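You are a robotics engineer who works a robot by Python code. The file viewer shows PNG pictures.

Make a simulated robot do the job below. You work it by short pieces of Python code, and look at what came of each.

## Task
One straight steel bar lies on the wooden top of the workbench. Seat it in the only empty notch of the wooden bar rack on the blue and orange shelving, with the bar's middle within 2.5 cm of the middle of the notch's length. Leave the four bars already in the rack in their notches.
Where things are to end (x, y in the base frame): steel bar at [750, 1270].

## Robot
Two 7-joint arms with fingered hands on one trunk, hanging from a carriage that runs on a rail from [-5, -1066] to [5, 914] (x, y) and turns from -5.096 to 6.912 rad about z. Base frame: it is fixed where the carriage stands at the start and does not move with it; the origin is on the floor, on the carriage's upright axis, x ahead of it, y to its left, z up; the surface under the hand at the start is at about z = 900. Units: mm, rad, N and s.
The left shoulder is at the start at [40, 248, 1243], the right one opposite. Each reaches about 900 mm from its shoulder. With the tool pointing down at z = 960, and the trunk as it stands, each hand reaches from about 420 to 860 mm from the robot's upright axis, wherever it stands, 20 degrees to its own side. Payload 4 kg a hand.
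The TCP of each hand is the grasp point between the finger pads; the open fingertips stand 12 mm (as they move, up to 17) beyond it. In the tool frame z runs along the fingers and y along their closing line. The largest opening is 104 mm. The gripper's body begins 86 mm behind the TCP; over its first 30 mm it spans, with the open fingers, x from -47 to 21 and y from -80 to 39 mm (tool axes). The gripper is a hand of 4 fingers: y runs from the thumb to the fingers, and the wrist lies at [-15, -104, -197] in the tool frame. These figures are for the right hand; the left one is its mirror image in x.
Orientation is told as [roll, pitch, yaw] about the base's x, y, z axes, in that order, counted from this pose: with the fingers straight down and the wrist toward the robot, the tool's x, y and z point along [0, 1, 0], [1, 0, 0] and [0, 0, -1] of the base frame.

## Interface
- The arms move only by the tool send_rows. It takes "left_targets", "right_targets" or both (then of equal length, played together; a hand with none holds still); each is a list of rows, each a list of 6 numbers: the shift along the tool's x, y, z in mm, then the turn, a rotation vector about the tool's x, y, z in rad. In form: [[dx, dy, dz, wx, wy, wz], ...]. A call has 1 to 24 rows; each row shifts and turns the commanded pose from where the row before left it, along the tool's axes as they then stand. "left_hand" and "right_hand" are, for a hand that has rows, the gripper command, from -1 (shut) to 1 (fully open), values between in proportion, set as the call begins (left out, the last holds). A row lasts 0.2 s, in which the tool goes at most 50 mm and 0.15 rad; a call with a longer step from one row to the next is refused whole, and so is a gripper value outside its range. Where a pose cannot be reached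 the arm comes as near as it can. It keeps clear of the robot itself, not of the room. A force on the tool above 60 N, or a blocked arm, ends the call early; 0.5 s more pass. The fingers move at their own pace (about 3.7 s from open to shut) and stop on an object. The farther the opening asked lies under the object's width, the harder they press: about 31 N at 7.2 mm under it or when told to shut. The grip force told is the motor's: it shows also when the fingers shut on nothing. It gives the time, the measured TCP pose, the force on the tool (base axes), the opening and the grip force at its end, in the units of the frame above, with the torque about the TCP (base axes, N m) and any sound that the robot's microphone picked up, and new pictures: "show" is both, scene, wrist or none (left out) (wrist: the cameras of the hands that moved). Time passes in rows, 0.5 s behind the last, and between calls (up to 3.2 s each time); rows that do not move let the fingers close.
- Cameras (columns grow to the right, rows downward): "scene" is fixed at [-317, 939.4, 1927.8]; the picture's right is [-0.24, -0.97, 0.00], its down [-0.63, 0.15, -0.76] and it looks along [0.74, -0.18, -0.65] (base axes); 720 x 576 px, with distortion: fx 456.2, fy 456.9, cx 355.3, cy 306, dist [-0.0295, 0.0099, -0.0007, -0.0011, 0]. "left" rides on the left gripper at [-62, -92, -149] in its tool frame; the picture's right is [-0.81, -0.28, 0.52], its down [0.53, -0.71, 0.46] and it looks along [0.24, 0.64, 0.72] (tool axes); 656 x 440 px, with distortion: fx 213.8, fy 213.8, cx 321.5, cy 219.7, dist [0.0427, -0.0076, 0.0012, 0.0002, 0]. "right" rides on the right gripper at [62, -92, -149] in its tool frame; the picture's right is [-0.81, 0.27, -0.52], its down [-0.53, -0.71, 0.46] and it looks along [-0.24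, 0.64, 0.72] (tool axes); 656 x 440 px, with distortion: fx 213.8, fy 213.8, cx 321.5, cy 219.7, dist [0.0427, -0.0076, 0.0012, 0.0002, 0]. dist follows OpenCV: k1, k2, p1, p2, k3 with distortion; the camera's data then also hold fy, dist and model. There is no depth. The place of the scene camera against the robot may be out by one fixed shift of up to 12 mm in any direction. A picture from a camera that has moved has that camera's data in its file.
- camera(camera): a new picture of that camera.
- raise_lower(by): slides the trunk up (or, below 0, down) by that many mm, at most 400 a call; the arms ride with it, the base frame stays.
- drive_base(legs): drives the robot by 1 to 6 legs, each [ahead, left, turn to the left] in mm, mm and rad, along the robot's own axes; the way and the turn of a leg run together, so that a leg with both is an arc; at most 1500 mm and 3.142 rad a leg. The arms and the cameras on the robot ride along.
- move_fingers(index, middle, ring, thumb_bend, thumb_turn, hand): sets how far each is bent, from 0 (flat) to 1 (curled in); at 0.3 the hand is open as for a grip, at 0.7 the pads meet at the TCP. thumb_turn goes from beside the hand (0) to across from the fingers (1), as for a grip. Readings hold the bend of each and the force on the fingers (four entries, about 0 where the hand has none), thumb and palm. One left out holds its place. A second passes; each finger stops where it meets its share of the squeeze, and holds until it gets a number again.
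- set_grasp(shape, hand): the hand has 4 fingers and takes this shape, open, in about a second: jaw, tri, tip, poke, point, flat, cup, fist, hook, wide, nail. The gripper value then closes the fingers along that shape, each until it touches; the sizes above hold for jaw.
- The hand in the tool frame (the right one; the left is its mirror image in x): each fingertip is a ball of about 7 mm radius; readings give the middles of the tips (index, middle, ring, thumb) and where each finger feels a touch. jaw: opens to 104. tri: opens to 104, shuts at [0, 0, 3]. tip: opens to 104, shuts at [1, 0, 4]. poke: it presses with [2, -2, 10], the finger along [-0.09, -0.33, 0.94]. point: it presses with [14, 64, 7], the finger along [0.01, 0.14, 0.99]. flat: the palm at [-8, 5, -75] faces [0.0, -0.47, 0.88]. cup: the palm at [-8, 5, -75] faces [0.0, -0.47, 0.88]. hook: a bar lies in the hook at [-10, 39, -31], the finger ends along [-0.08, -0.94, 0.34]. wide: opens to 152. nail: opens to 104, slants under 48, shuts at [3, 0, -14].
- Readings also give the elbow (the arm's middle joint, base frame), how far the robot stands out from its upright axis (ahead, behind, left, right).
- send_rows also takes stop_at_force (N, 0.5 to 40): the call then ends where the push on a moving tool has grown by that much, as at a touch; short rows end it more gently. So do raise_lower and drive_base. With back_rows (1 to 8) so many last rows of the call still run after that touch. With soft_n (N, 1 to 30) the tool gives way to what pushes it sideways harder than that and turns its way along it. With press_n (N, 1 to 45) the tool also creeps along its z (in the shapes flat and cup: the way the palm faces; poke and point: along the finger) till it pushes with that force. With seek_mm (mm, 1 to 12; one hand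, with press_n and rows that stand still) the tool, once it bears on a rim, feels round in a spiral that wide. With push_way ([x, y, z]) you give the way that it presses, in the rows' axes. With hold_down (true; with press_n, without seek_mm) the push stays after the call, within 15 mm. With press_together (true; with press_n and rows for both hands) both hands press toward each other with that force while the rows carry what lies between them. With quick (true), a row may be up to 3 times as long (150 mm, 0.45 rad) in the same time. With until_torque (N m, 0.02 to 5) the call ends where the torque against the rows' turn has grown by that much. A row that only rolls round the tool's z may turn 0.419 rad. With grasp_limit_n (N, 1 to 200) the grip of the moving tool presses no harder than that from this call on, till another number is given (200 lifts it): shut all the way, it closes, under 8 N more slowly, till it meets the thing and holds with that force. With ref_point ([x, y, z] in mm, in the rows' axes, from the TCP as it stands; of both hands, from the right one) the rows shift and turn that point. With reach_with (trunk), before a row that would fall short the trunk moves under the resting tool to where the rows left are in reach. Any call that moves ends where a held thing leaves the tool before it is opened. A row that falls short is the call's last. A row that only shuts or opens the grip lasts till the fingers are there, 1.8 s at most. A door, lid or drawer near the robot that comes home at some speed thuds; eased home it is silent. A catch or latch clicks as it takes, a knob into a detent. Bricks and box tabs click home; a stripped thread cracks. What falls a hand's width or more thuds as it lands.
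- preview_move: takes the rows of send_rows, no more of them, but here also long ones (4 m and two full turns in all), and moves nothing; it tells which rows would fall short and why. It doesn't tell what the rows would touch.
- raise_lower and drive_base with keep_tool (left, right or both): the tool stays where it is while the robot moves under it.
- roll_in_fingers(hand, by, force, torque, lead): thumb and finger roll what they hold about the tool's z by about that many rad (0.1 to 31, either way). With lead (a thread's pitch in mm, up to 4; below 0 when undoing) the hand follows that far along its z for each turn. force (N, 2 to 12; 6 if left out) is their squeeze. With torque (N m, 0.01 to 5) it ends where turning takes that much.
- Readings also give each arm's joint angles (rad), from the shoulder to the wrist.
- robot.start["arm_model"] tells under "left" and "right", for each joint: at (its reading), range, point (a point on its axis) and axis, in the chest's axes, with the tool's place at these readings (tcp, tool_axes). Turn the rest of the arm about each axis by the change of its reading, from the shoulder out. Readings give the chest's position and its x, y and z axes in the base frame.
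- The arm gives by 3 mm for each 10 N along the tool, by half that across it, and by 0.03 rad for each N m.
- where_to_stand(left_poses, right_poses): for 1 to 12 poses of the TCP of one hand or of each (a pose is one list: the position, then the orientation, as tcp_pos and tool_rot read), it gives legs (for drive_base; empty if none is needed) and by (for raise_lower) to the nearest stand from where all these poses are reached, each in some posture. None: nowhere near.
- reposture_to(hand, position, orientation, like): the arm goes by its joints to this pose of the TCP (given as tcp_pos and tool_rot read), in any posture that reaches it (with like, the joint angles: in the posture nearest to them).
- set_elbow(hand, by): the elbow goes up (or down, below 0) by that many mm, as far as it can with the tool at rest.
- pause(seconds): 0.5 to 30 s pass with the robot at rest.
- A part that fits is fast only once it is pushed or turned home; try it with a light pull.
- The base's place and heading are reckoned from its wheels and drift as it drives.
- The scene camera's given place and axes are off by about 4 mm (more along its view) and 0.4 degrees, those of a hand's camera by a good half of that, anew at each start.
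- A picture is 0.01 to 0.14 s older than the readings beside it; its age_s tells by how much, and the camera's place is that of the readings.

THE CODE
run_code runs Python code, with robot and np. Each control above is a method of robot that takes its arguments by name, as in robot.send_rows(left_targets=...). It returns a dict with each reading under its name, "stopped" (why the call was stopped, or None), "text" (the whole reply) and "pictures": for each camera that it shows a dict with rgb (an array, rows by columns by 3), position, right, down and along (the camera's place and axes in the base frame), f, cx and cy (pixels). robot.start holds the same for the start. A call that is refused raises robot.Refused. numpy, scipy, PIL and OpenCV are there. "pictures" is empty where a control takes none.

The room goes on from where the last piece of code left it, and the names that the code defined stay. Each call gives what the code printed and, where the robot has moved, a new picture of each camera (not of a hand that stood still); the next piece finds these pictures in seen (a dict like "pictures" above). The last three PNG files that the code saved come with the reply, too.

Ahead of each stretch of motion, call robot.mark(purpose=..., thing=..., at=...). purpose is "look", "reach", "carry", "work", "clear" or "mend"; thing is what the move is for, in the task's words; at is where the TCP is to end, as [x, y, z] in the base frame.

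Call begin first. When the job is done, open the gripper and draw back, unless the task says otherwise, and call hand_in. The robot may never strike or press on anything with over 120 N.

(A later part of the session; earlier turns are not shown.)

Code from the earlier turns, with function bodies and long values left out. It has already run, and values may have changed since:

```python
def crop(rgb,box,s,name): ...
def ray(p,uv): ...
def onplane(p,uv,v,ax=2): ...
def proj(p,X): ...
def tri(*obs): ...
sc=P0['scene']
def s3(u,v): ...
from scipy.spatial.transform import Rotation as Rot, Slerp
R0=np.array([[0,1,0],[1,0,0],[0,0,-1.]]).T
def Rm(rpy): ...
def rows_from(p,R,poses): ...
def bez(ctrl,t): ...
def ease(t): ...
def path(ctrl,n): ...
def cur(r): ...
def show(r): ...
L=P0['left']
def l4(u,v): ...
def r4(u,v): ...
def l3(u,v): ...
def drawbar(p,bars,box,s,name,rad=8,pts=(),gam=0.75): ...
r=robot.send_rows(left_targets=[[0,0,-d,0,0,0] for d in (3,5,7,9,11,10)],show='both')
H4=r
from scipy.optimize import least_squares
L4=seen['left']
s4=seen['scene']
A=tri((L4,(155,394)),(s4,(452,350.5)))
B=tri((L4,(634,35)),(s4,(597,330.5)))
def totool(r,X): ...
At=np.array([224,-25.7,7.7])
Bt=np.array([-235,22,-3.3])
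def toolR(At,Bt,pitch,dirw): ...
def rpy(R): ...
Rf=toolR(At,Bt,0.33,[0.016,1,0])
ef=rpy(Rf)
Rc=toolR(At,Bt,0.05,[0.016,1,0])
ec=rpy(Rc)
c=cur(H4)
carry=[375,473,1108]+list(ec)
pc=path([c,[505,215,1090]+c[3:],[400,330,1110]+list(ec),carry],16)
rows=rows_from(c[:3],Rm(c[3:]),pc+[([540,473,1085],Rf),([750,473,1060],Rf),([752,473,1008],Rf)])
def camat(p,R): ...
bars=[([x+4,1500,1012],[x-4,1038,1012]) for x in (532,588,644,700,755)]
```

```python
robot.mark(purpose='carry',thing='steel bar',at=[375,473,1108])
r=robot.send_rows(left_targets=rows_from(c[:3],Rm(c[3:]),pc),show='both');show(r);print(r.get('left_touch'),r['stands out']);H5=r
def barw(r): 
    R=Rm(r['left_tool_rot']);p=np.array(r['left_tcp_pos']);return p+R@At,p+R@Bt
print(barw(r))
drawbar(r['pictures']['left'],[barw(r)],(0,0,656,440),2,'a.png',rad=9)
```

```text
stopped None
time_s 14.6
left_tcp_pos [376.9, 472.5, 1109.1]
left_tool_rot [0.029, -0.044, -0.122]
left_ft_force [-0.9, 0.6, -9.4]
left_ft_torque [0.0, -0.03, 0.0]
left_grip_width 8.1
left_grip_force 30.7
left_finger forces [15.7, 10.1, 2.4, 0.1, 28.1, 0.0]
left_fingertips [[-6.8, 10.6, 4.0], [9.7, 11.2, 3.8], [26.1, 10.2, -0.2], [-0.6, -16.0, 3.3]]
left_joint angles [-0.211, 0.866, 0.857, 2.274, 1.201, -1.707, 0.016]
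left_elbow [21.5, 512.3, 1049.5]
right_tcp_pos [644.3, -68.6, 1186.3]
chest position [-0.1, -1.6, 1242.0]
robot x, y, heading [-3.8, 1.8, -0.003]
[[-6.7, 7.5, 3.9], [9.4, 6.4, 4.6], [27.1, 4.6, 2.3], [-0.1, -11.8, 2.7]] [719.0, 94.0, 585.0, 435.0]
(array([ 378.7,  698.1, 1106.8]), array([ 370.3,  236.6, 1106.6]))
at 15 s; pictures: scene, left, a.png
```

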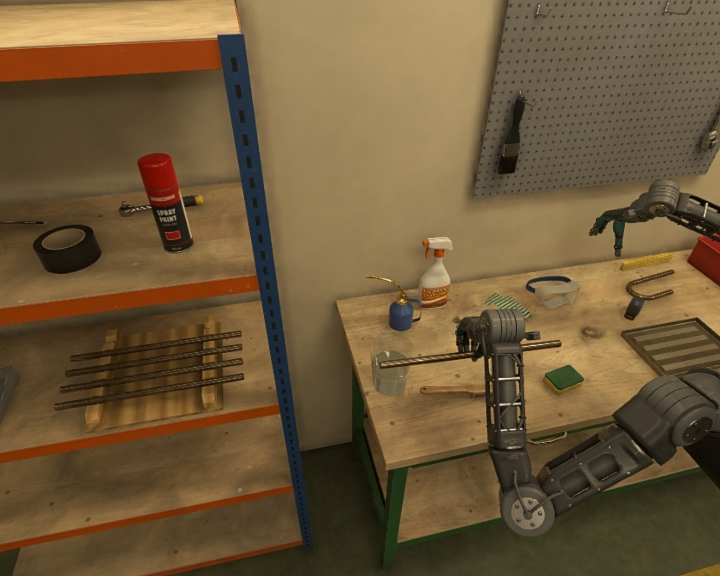

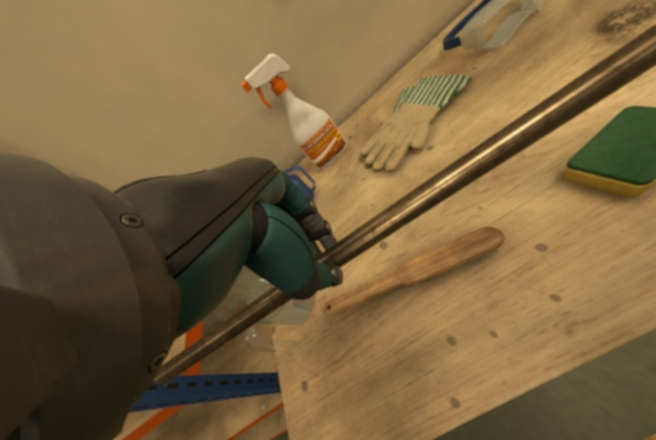

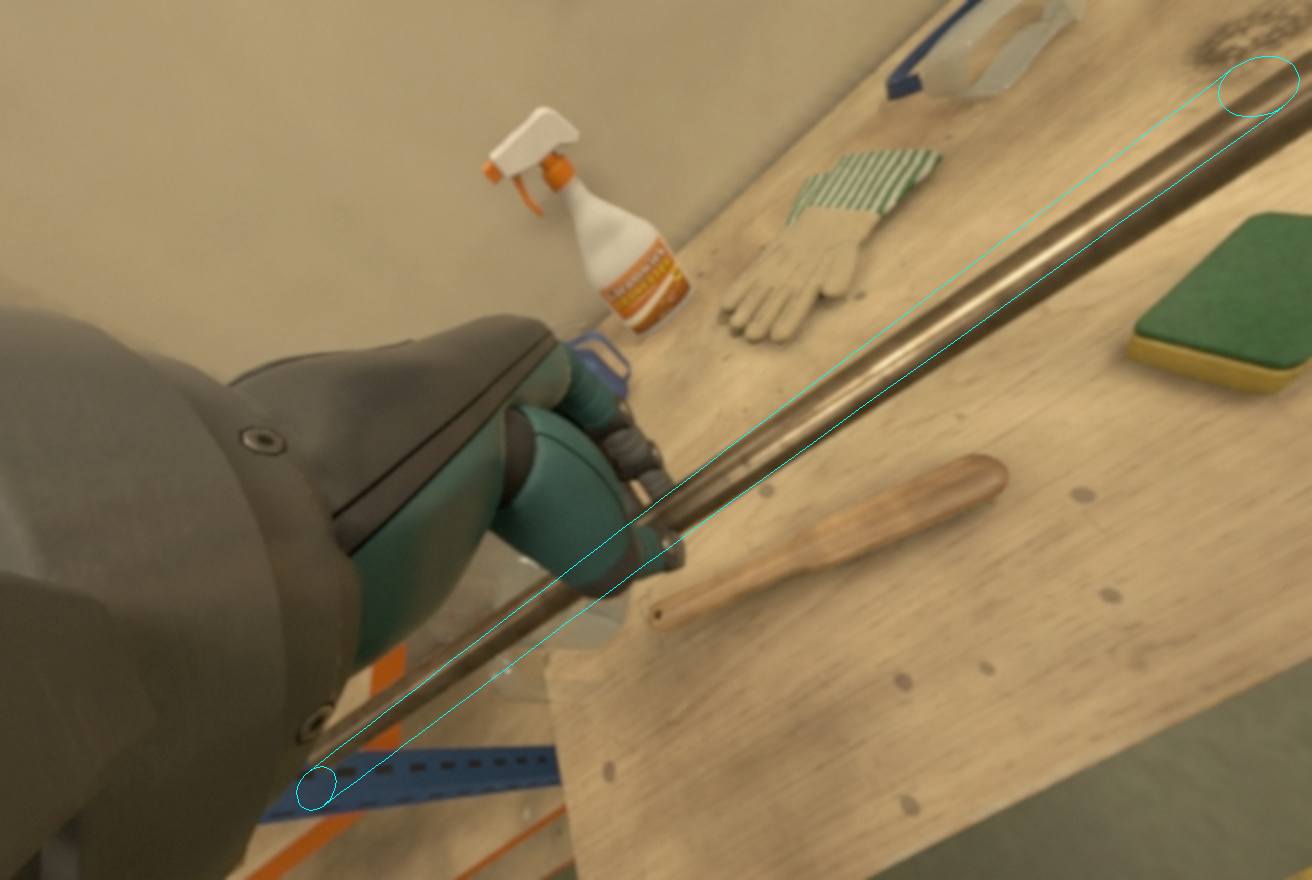

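```python
L5=seen['left'];s5=seen['scene']
crop(s5['rgb'],(365,300,575,390),6,'bar.png')
def fitbar(r,lines,ends,Lb=461,prior=None):
    R=Rm(r['left_tool_rot']);p=np.array(r['left_tcp_pos'])
    def mk(v):
        u=np.array([1,v[3],v[4]]);u=u/np.linalg.norm(u);return v[:3]+u*Lb/2,v[:3]-u*Lb/2
    def res(v):
        a,b=mk(v);A=p+R@a;B=p+R@b;u=(A-B)/Lb;out=[];sh=v[5:8]
        for cam,uv in lines:
            o,d=ray(cam,uv);n=np.cross(d,u);n/=np.linalg.norm(n);out.append((A-o)@n)
        for cam,uv,w,issc in ends:
            o,d=ray(cam,uv);X=(A if w=='A' else B)-o-(sh if issc else 0);out+=list((X-d*(X@d))/2)
        out+=[(v[1]+2.5)/2,(v[2]-2.5)/2]+list(sh/5)
        return out
    s=least_squares(res,np.array([-3,-2,2,-0.05,0.02,0,0,0.]))
    return mk(s.x),s
(a,b),s=fitbar(H5,[(L5,(640,50.5)),(L5,(500,143.5)),(L5,(345,250)),(L5,(190,356.5))],[(s5,(380,365.2),'A',1),(s5,(561,343.5),'B',1)])
print(a,b,s.x,s.fun)
At,Bt=a,b;print(barw(H5))
drawbar(L5,[barw(H5)],(0,0,656,440),2,'a.png',rad=9,pts=[[463,918,z] for z in range(500,1200,100)]+[[463,958,z] for z in range(500,1200,100)]+[[463,y,950] for y in (1000,1100,1200,1300)])
print(tri((s5,(450,239)),(L5,(272,54))),tri((s5,(425,243.5)),(L5,(245.5,85.5)),(L,(256,87))))
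```

```text
[231.5  -6.5  16.1] [-228.4    4.6  -14.3] [ 1.6 -0.9  0.9 -0.   0.1  2.3  0.6 -2. ] [-0.6 -0.9  0.5  0.5 -1.2 -0.4 -0.9  1.4  0.4  0.8  0.8 -0.8  0.5  0.1
 -0.4]
(array([ 399.1,  703.4, 1099.5]), array([ 353.3,  245. , 1116.9]))
(array([ 795.9,  366.7, 1169. ]), [2.101860929751031, 2.1018609297512114]) (array([ 799.1,  446. , 1162.9]), [0.8654897453133964, 1.5326200193443615, 2.3758506635190106])
at 15 s; pictures: bar.png, a.png
```

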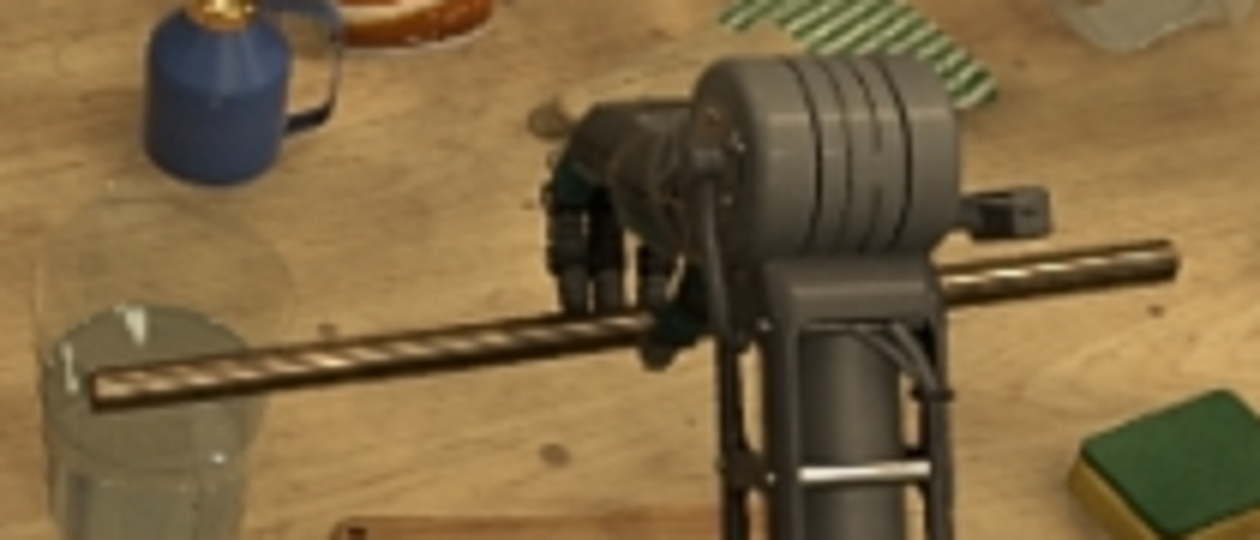

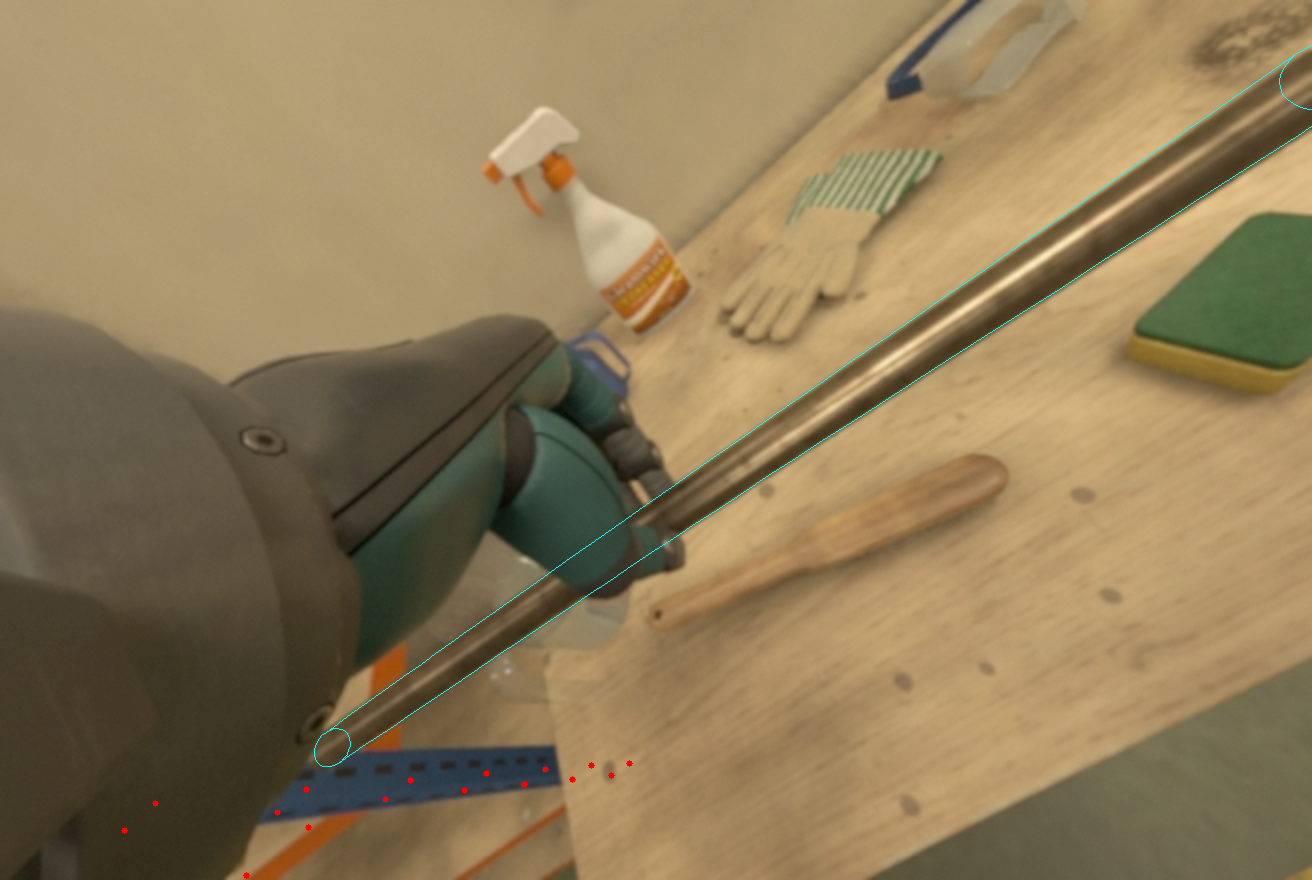

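```python
robot.mark(purpose='carry',thing='steel bar',at=[381,1270,1109])
r=robot.drive_base(legs=[[4,798,0]]);show(r);print(r.get('left_touch'),r['stands out']);H6=r
L6=robot.camera(camera='left')['pictures']['left'];s6=robot.camera(camera='scene')['pictures']['scene']
drawbar(L6,[barw(r)]+bars,(0,0,656,440),2,'a.png',rad=9)
```

```text
stopped None
time_s 18.9
left_tcp_pos [381.7, 1258.9, 1108.5]
left_tool_rot [0.03, -0.044, -0.128]
left_ft_force [-0.4, -0.6, -10.7]
left_ft_torque [0.0, -0.02, -0.01]
left_grip_width 8.6
left_grip_force 31.1
left_finger forces [15.9, 9.9, 2.8, 0.0, 29.0, 0.1]
left_fingertips [[-6.5, 10.8, 3.6], [8.4, 9.7, 2.9], [27.4, 9.6, -0.5], [-0.7, -16.3, 2.8]]
left_joint angles [-0.211, 0.866, 0.857, 2.274, 1.201, -1.707, 0.014]
left_elbow [25.3, 1300.5, 1051.9]
right_tcp_pos [646.7, 716.5, 1186.6]
chest position [3.9, 787.2, 1241.6]
robot x, y, heading [3.6, 785.9, -0.003]
[[-6.7, 6.0, 4.1], [9.0, 6.0, 3.5], [27.1, 4.8, 2.0], [-1.3, -12.3, 2.6]] [719.0, 94.0, 584.0, 436.0]
at 19 s; pictures: scene, right, left, a.png
```

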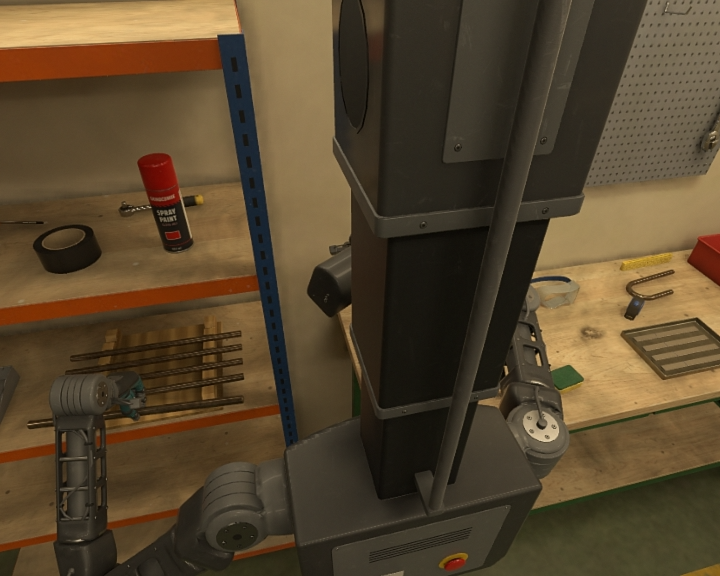

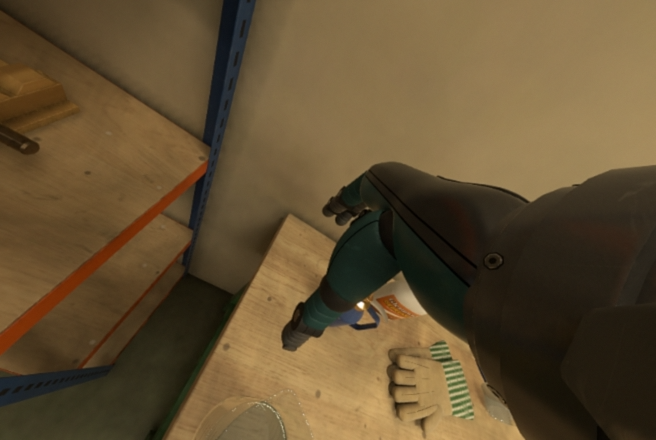

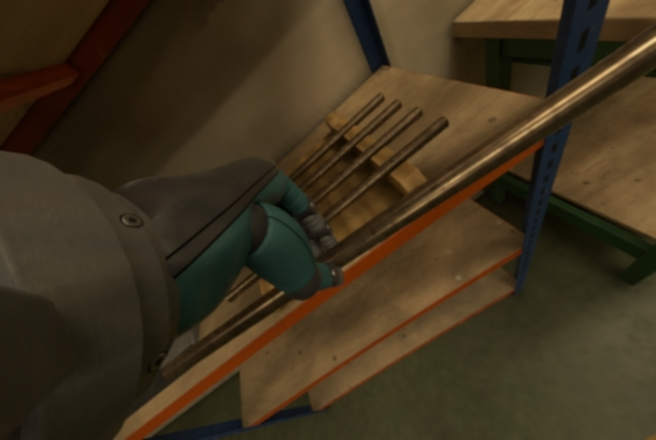

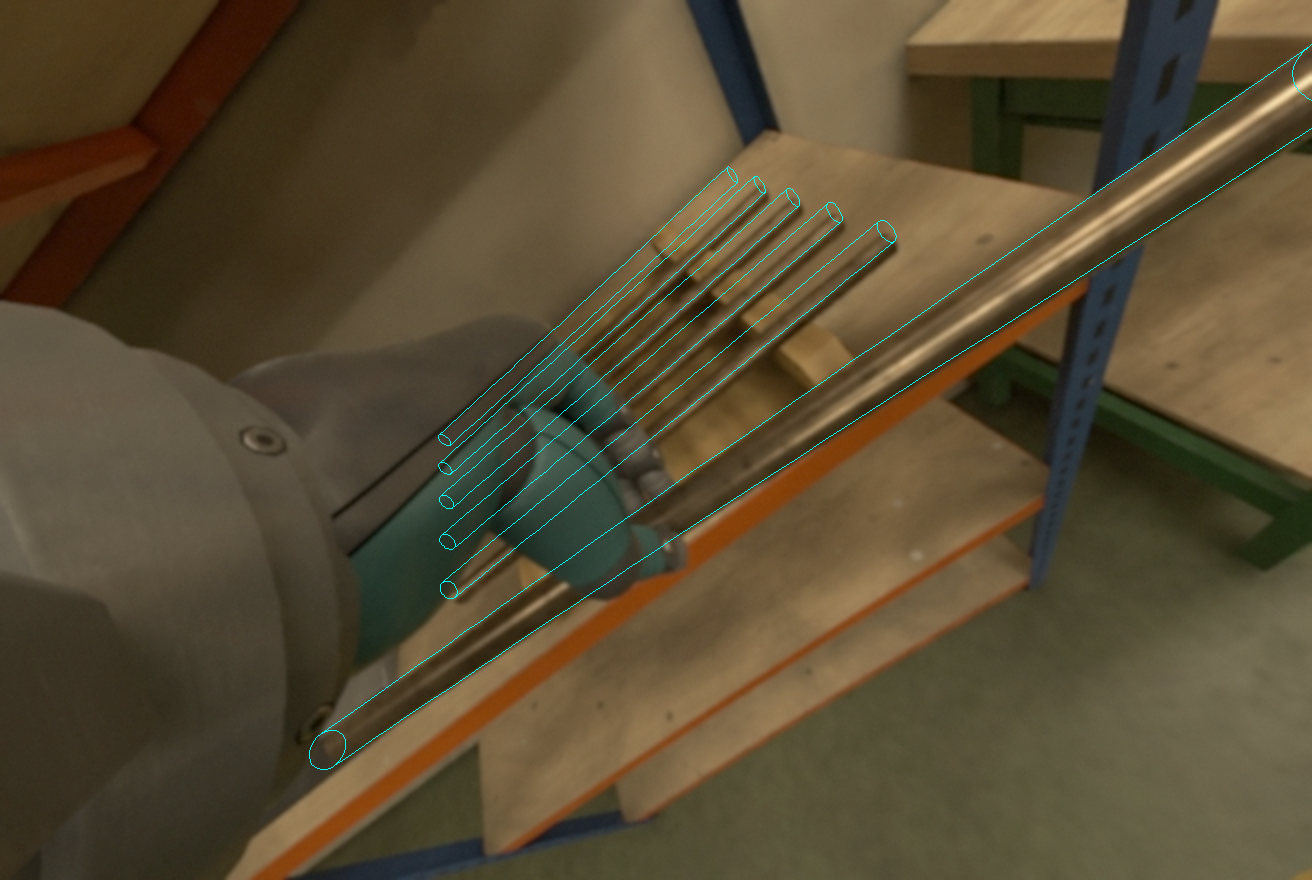

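```python
def avgcam(name,n=5):
    ps=[robot.camera(camera=name)['pictures'][name] for i in range(n)];q=dict(ps[-1]);q['rgb']=np.mean([p['rgb'].astype(float) for p in ps],0);return q
L6=avgcam('left');s6=avgcam('scene');R6=avgcam('right')
drawbar(L6,[],(280,70,470,230),7,'a.png',gam=0.6)
drawbar(s6,[],(10,310,260,450),6,'b.png',gam=0.7)
drawbar(R6,[],(0,30,120,180),8,'c.png',gam=0.6)
```

```text
at 19 s; pictures: a.png, b.png, c.png
```

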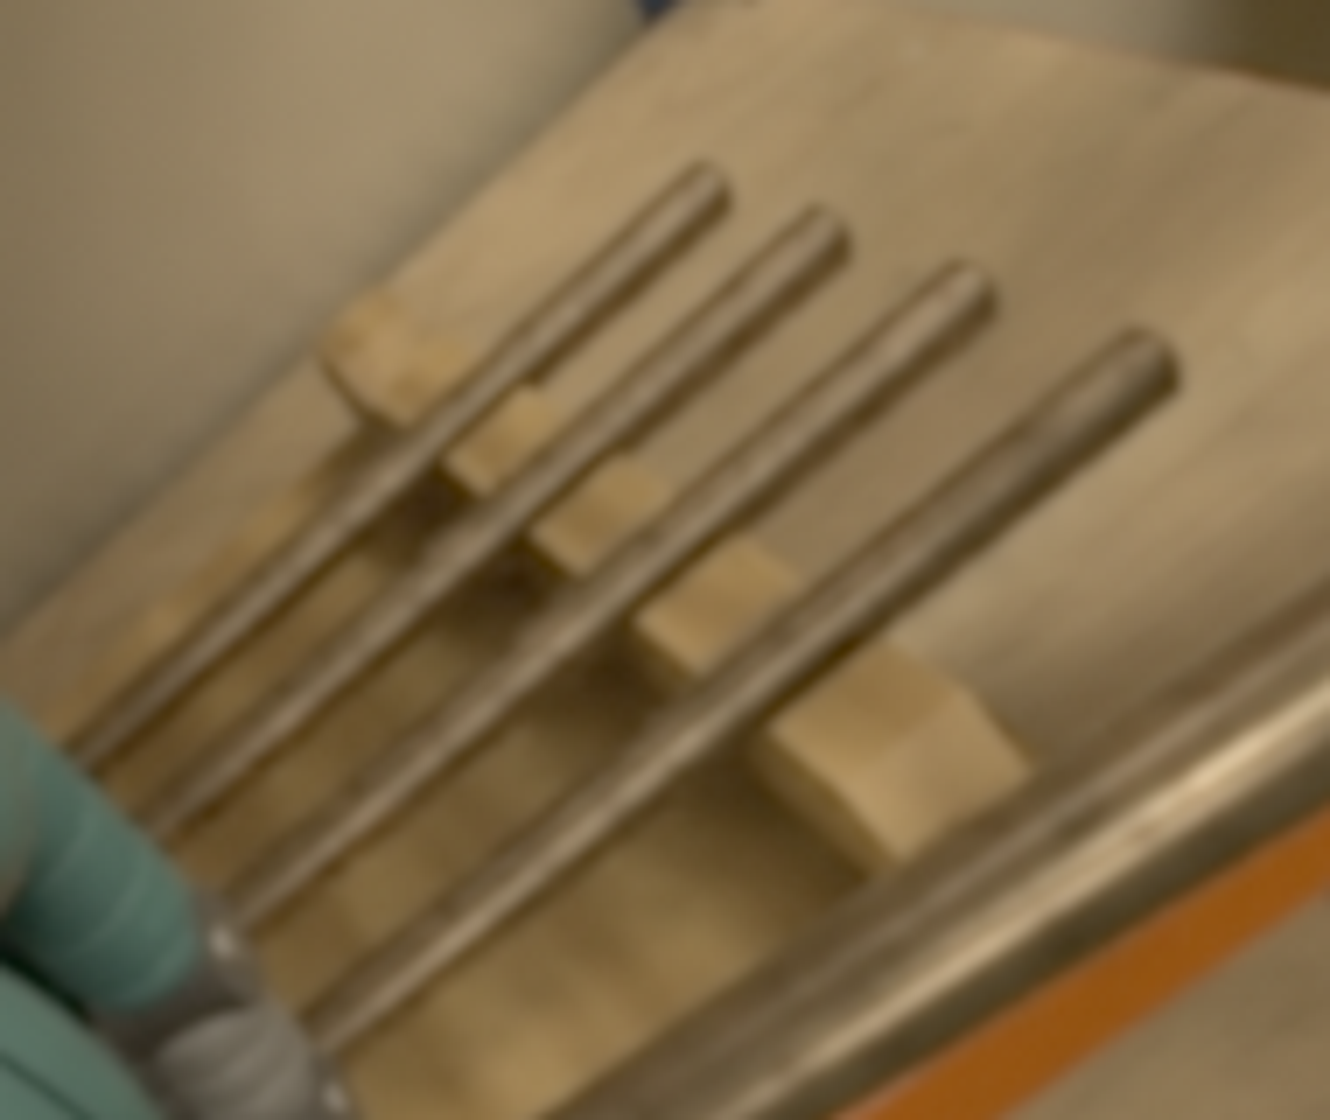

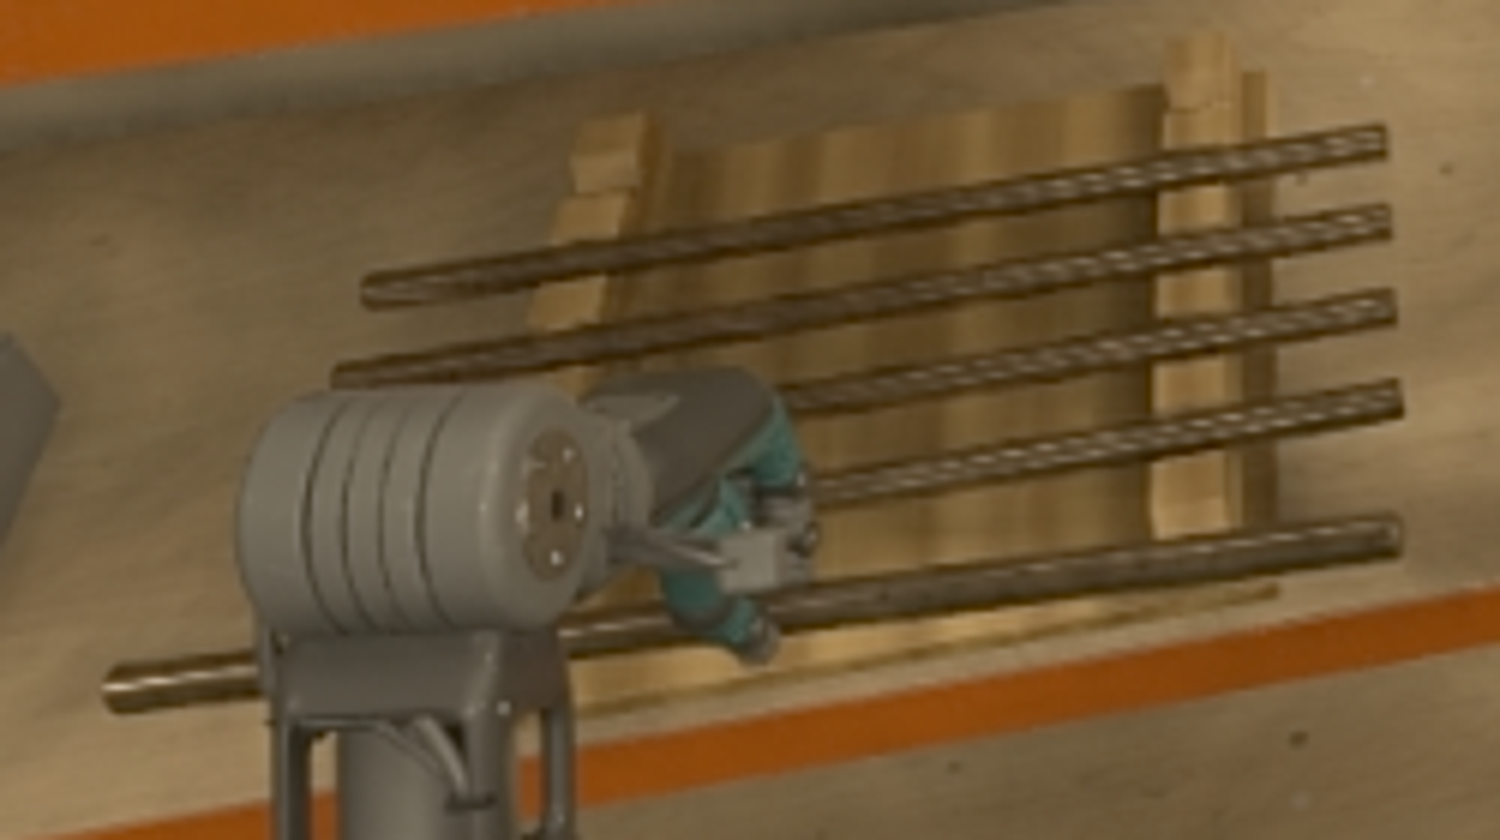

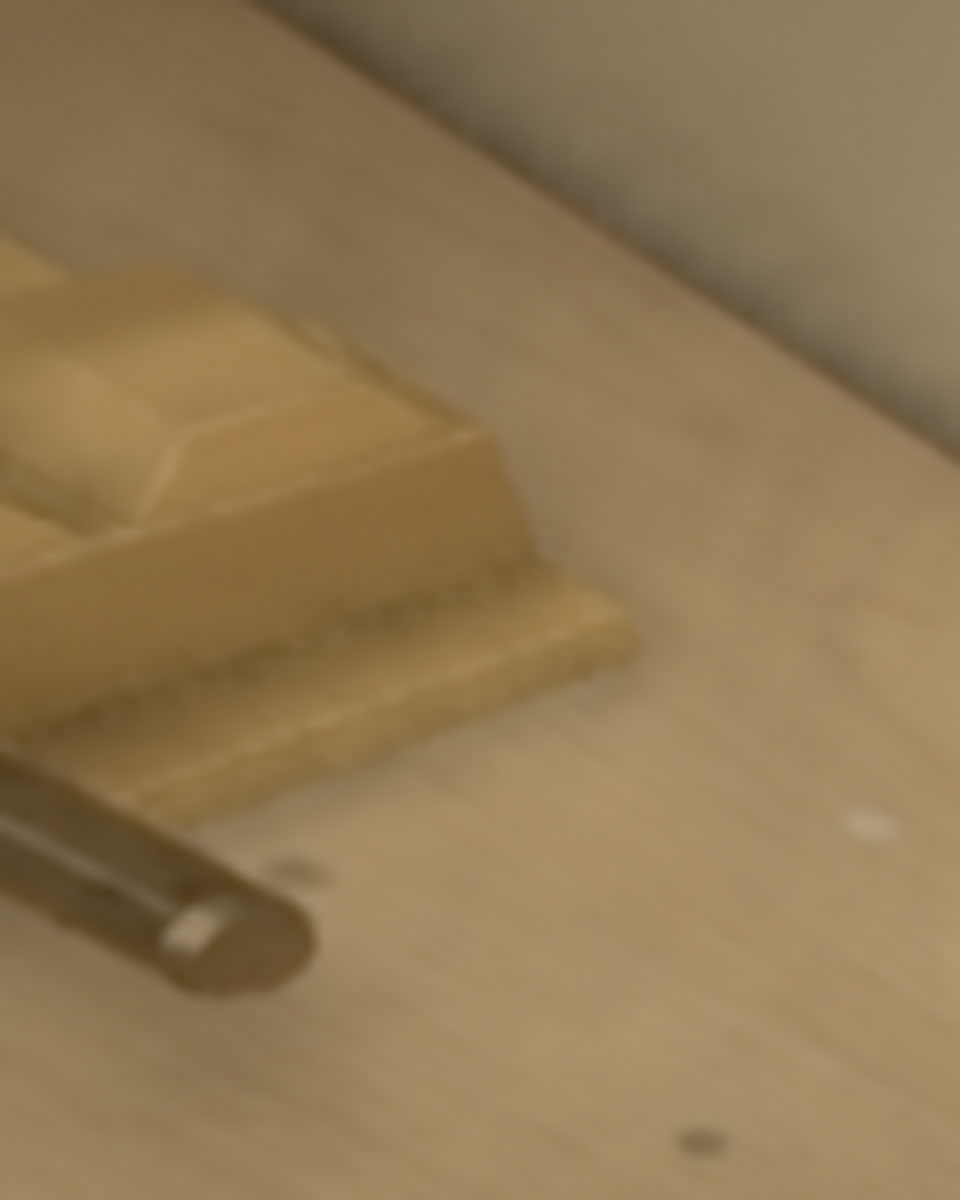

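```python
def U(box,s): return lambda u,v:(box[0]+u/s-.5,box[1]+v/s-.5)
ua=U((280,70),7);ub=U((10,310),6);uc=U((0,30),8)
E=[]
for a,b in [((708,188),(1387,141)),((823,235),(1391,221)),((968,293),(1396,306)),((1143,363),(1402,398))]:
    t=tri((L6,ua(*a)),(s6,ub(*b)));print(t);E.append(t[0])
print('3 views',tri((L6,ua(708,188)),(s6,ub(1387,141)),(R6,uc(255,950))),'hands',tri((L6,ua(708,188)),(R6,uc(255,950))))
print('front bar left end',tri((L6,(229,298.5)),(sc,(30+124/5-.5,290+585/5-.5))))
print('base corner',tri((s6,ub(1268,72)),(R6,uc(628,612))))
print('knot',tri((s6,ub(1445,170)),(R6,uc(702,1141))))
(a,b),s=fitbar(H6,[(L6,(640,50.5)),(L6,(500,143.5)),(L6,(345,250)),(L6,(190,356.5))],[(s6,ub(108,692),'A',1),(s6,ub(1402,535),'B',1)])
print(a,b,s.x,s.fun);At,Bt=a,b;print(barw(H6))
for y in (1110,1115,1120):
    print(y,[onplane(R6,uc(*uv),y,1) for uv in [(135,520),(185,432),(370,388),(490,432),(545,565),(0,575),(90,537)]])
```

```text
(array([ 705.8, 1036.5,  998.9]), [2.5408910999387357, 2.5408910999385843])
(array([ 647.6, 1037.4, 1000.2]), [2.8412634251542306, 2.8412634251543487])
(array([ 589.1, 1038. , 1001.5]), [3.527361537895684, 3.5273615378956293])
(array([ 531.9, 1038.8, 1002.5]), [3.111087978104484, 3.1110879781047998])
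3 views (array([ 698.4, 1037.3, 1003.1]), [2.2084402591772014, 4.183534209494099, 2.35477513311735]) hands (array([ 697.1, 1037.9, 1001. ]), [0.4121035398595802, 0.41210353985956977])
front bar left end (array([ 544.2, 1511.6,  994. ]), [5.4096153443349, 5.409615344334828])
base corner (array([ 808.7, 1097.7,  966.3]), [3.018183900712914, 3.0181839007129305])
knot (array([ 723.5, 1012.9,  957.6]), [2.3974732329123882, 2.3974732329121875])
[232.2  -9.4  13.5] [-227.8    7.9  -10.6] [ 2.2 -0.7  1.4 -0.   0.1 -4.8  1.1 -2.9] [-0.2 -0.6  0.6  0.  -0.7  0.2 -0.5  0.3 -0.1  0.2  0.9 -0.5 -1.   0.2
 -0.6]
(array([ 402.3, 1490.7, 1101.6]), array([ 360.3, 1031.7, 1112.6]))
1110 [array([ 752.7, 1110. ,  995.2]), array([ 764.3, 1110. , 1006.8]), array([ 791. , 1110. , 1005.9]), array([ 805.9, 1110. ,  992.6]), array([ 806.4, 1110. ,  964.2]), array([ 734. , 1110. ,  992.9]), array([ 746.4, 1110. ,  994.6])]
1115 [array([ 755.7, 1115. ,  990.1]), array([ 767.4, 1115. , 1001.9]), array([ 794.5, 1115. , 1001. ]), array([ 809.7, 1115. ,  987.5]), array([ 810.2, 1115. ,  958.6]), array([ 736.7, 1115. ,  987.7]), array([ 749.3, 1115. ,  989.5])]
1120 [array([ 758.6, 1120. ,  985. ]), array([ 770.5, 1120. ,  996.9]), array([ 798.1, 1120. ,  996. ]), array([ 813.4, 1120. ,  982.3]), array([ 813.9, 1120. ,  953. ]), array([ 739.3, 1120. ,  982.6]), array([ 752.1, 1120. ,  984.3])]
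at 19 s; pictures: none, as the robot has not moved
```

```python
dirw=[0.016,1,0]
Rf=toolR(At,Bt,0.33,dirw);ef=rpy(Rf);print(np.round(ef,3).tolist())
hov=np.array([753,1270,1042.])-Rf@((At+Bt)/2)
c=cur(H6)
pin=path([c,[480,1266,1078]+list(ef),[680,1268,1075]+list(ef),list(hov)+list(ef)],17)
for p,R in pin: print(p,'wrist',p+R@np.array([15,-104,-197]),'cam',p+R@np.array([-62,-92,-149]),'ends',p+R@At,p+R@Bt)
rows=rows_from(c[:3],Rm(c[3:]),pin)
print(robot.preview_move(left_targets=rows+rows_from(hov,Rf,[(hov-[0,0,45],Rf)]))['text'])
```

```text
[0.065, -0.328, -0.056]
[ 388.8 1259.4 1106.4] wrist [ 274.4 1282.2 1296.8] cam [ 280.2 1205.5 1247.2] ends [ 408.4 1491.3 1099.9] [ 368.5 1032.1 1110.1]
[ 400.1 1260.1 1103.4] wrist [ 280.3 1282.  1290.5] cam [ 288.  1205.4 1241.1] ends [ 418.1 1492.1 1097.4] [ 381.3 1032.7 1106.5]
[ 415.9 1261.  1099.7] wrist [ 289.7 1281.8 1282.7] cam [ 299.8 1205.2 1233.5] ends [ 432.1 1493.2 1094.4] [ 399.1 1033.4 1102.2]
[ 436.5 1262.  1095.6] wrist [ 303.5 1281.3 1273.9] cam [ 316.1 1204.9 1225.1] ends [ 450.6 1494.3 1091. ] [ 421.8 1034.2 1097.3]
[ 461.8 1263.  1091.3] wrist [ 322.2 1280.8 1264.6] cam [ 337.4 1204.6 1216.3] ends [ 473.7 1495.4 1087.4] [ 449.4 1035.1 1092.3]
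[ 491.4 1264.  1087. ] wrist [ 345.9 1280.3 1255.5] cam [ 363.4 1204.3 1207.6] ends [ 501.2 1496.6 1083.7] [ 481.1 1036.  1087.3]
[ 524.3 1264.9 1082.7] wrist [ 373.8 1279.8 1246.9] cam [ 393.3 1204.  1199.5] ends [ 532.3 1497.6 1080. ] [ 515.9 1036.9 1082.5]
[ 559.2 1265.7 1078.5] wrist [ 404.8 1279.4 1239.1] cam [ 425.9 1203.8 1192.1] ends [ 565.7 1498.4 1076.2] [ 552.3 1037.6 1077.8]
[ 594.4 1266.4 1074.3] wrist [ 437.1 1279.1 1232.2] cam [ 459.5 1203.7 1185.5] ends [ 599.7 1499.1 1072.3] [ 588.7 1038.3 1073.3]
[ 628.3 1266.9 1070. ] wrist [ 469. 1279. 1226.] cam [ 492.2 1203.6 1179.5] ends [ 632.8 1499.7 1068.3] [ 623.4 1038.8 1068.8]
[ 659.3 1267.3 1065.6] wrist [ 498.8 1278.9 1220.4] cam [ 522.5 1203.6 1174.1] ends [ 663.3 1500.  1064. ] [ 654.9 1039.1 1064.3]
[ 686.3 1267.5 1061.2] wrist [ 525.1 1278.9 1215.3] cam [ 549.1 1203.7 1169. ] ends [ 690.  1500.3 1059.7] [ 682.2 1039.3 1059.8]
[ 708.6 1267.7 1056.8] wrist [ 547.1 1278.9 1210.5] cam [ 571.3 1203.7 1164.3] ends [ 712.2 1500.4 1055.3] [ 704.7 1039.5 1055.3]
[ 726.1 1267.7 1052.5] wrist [ 564.4 1278.9 1206.2] cam [ 588.7 1203.7 1159.9] ends [ 729.6 1500.5 1051.1] [ 722.2 1039.5 1051.1]
[ 739.  1267.7 1048.8] wrist [ 577.3 1278.9 1202.3] cam [ 601.5 1203.7 1156.1] ends [ 742.5 1500.5 1047.3] [ 735.1 1039.6 1047.3]
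[ 747.8 1267.7 1045.7] wrist [ 586.1 1278.9 1199.2] cam [ 610.3 1203.7 1153. ] ends [ 751.3 1500.5 1044.2] [ 743.9 1039.5 1044.2]
[ 753.2 1267.7 1043.5] wrist [ 591.5 1278.9 1197. ] cam [ 615.7 1203.7 1150.8] ends [ 756.7 1500.5 1042. ] [ 749.3 1039.5 1042. ]
every row is in reach
left fingertips at the last pose, as now bent (base frame): [[764.0, 1263.0, 998.0], [764.0, 1278.0, 1000.0], [763.0, 1296.0, 1004.0], [738.0, 1270.0, 991.0]]
at 19 s; pictures: scene
```

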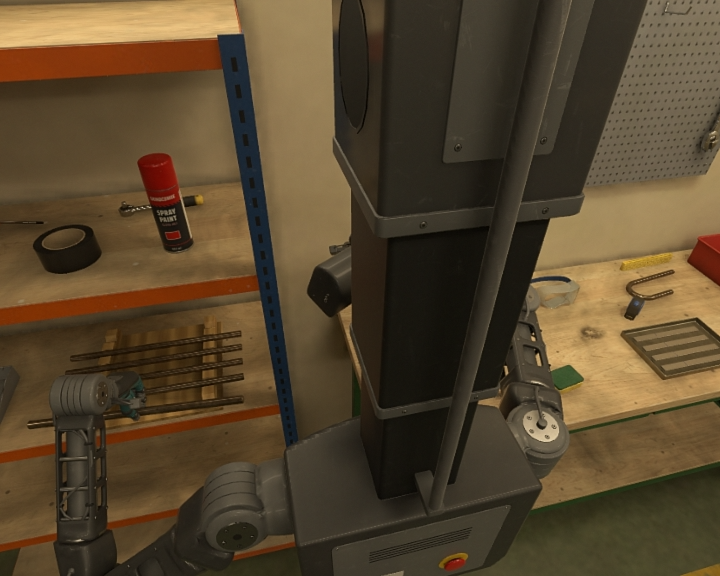

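```python
Rl=Rm(H6['left_tool_rot']);pl=np.array(H6['left_tcp_pos'])
tips=[pl+Rl@np.array(t) for t in H6['left_fingertips']]
s6c=dict(s6);s6c['position']=s6['position']+np.array([-4.8,1.1,-2.9])
drawbar(L6,[],(230,170,370,320),7,'a.png',gam=0.55,pts=tips)
drawbar(s6c,[],(100,365,165,430),14,'b.png',gam=0.55,pts=tips)
```

```text
at 19 s; pictures: a.png, b.png
```

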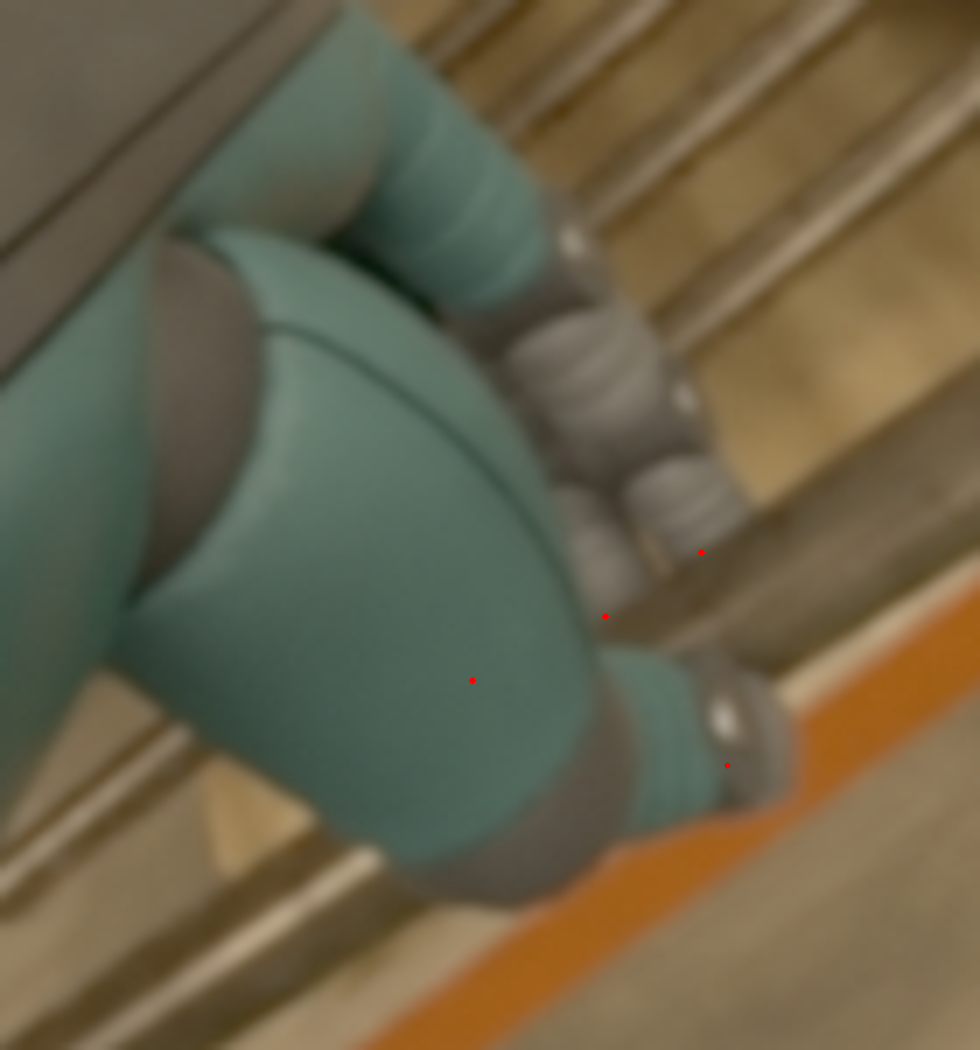

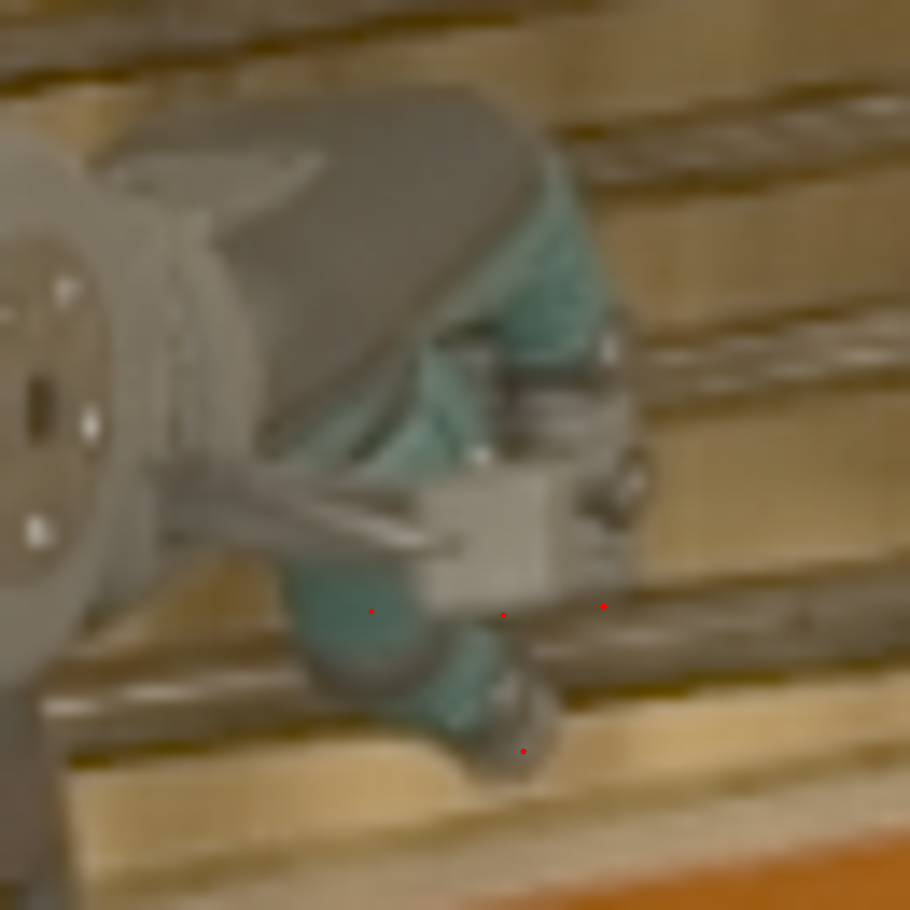

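```python
PIT=0.22
Rf=toolR(At,Bt,PIT,dirw);ef=rpy(Rf)
hov=np.array([753,1270,1040.])-Rf@((At+Bt)/2)
pin=path([c,[480,1266,1072]+list(ef),[680,1268,1068]+list(ef),list(hov)+list(ef)],17)
print(max((p+R@np.array([15,-104,-197]))[2] for p,R in pin if (p+R@np.array([15,-104,-197]))[0]>400))
rows=rows_from(c[:3],Rm(c[3:]),pin)
pv=robot.preview_move(left_targets=rows+rows_from(hov,Rf,[(hov-[0,0,45],Rf)]))['text'];print(pv)
if pv.startswith('every row'):
    robot.mark(purpose='carry',thing='steel bar',at=[753,1268,1003])
    r=robot.send_rows(left_targets=rows,show='both');show(r);H7=r;print(hov,np.round(ef,3).tolist())
    L7=avgcam('left');s7=avgcam('scene');R7=avgcam('right')
    drawbar(L7,[barw(r)],(130,0,656,440),3,'a.png',rad=9,gam=0.6)
    drawbar(s7,[],(50,290,270,420),7,'b.png',gam=0.7)
    drawbar(R7,[barw(r)],(0,30,120,180),8,'c.png',rad=9,gam=0.6)
```

```text
1247.7501827057415
every row is in reach
left fingertips at the last pose, as now bent (base frame): [[764.0, 1263.0, 995.0], [764.0, 1278.0, 997.0], [763.0, 1297.0, 1001.0], [737.0, 1270.0, 991.0]]
stopped None
time_s 23.3
left_tcp_pos [752.9, 1269.2, 1041.5]
left_tool_rot [0.064, -0.211, -0.057]
left_ft_force [0.5, 0.0, -10.4]
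left_ft_torque [-0.01, -0.02, 0.03]
left_grip_width 7.9
left_grip_force 30.6
left_finger forces [16.0, 8.4, 2.9, 0.0, 29.2, 0.0]
left_fingertips [[-6.5, 10.8, 3.6], [10.9, 9.3, 3.1], [27.2, 6.6, -0.3], [-0.7, -16.3, 2.8]]
left_joint angles [0.958, 0.674, -0.34, 1.045, 0.777, -1.054, -0.168]
left_elbow [274.2, 1233.2, 1117.3]
right_tcp_pos [647.0, 718.9, 1184.2]
chest position [1.4, 789.1, 1244.0]
robot x, y, heading [3.6, 786.4, -0.003]
[ 753.3 1267.7 1041.4] [0.061, -0.218, -0.055]
at 23 s; pictures: scene, left, a.png, b.png, c.png
```

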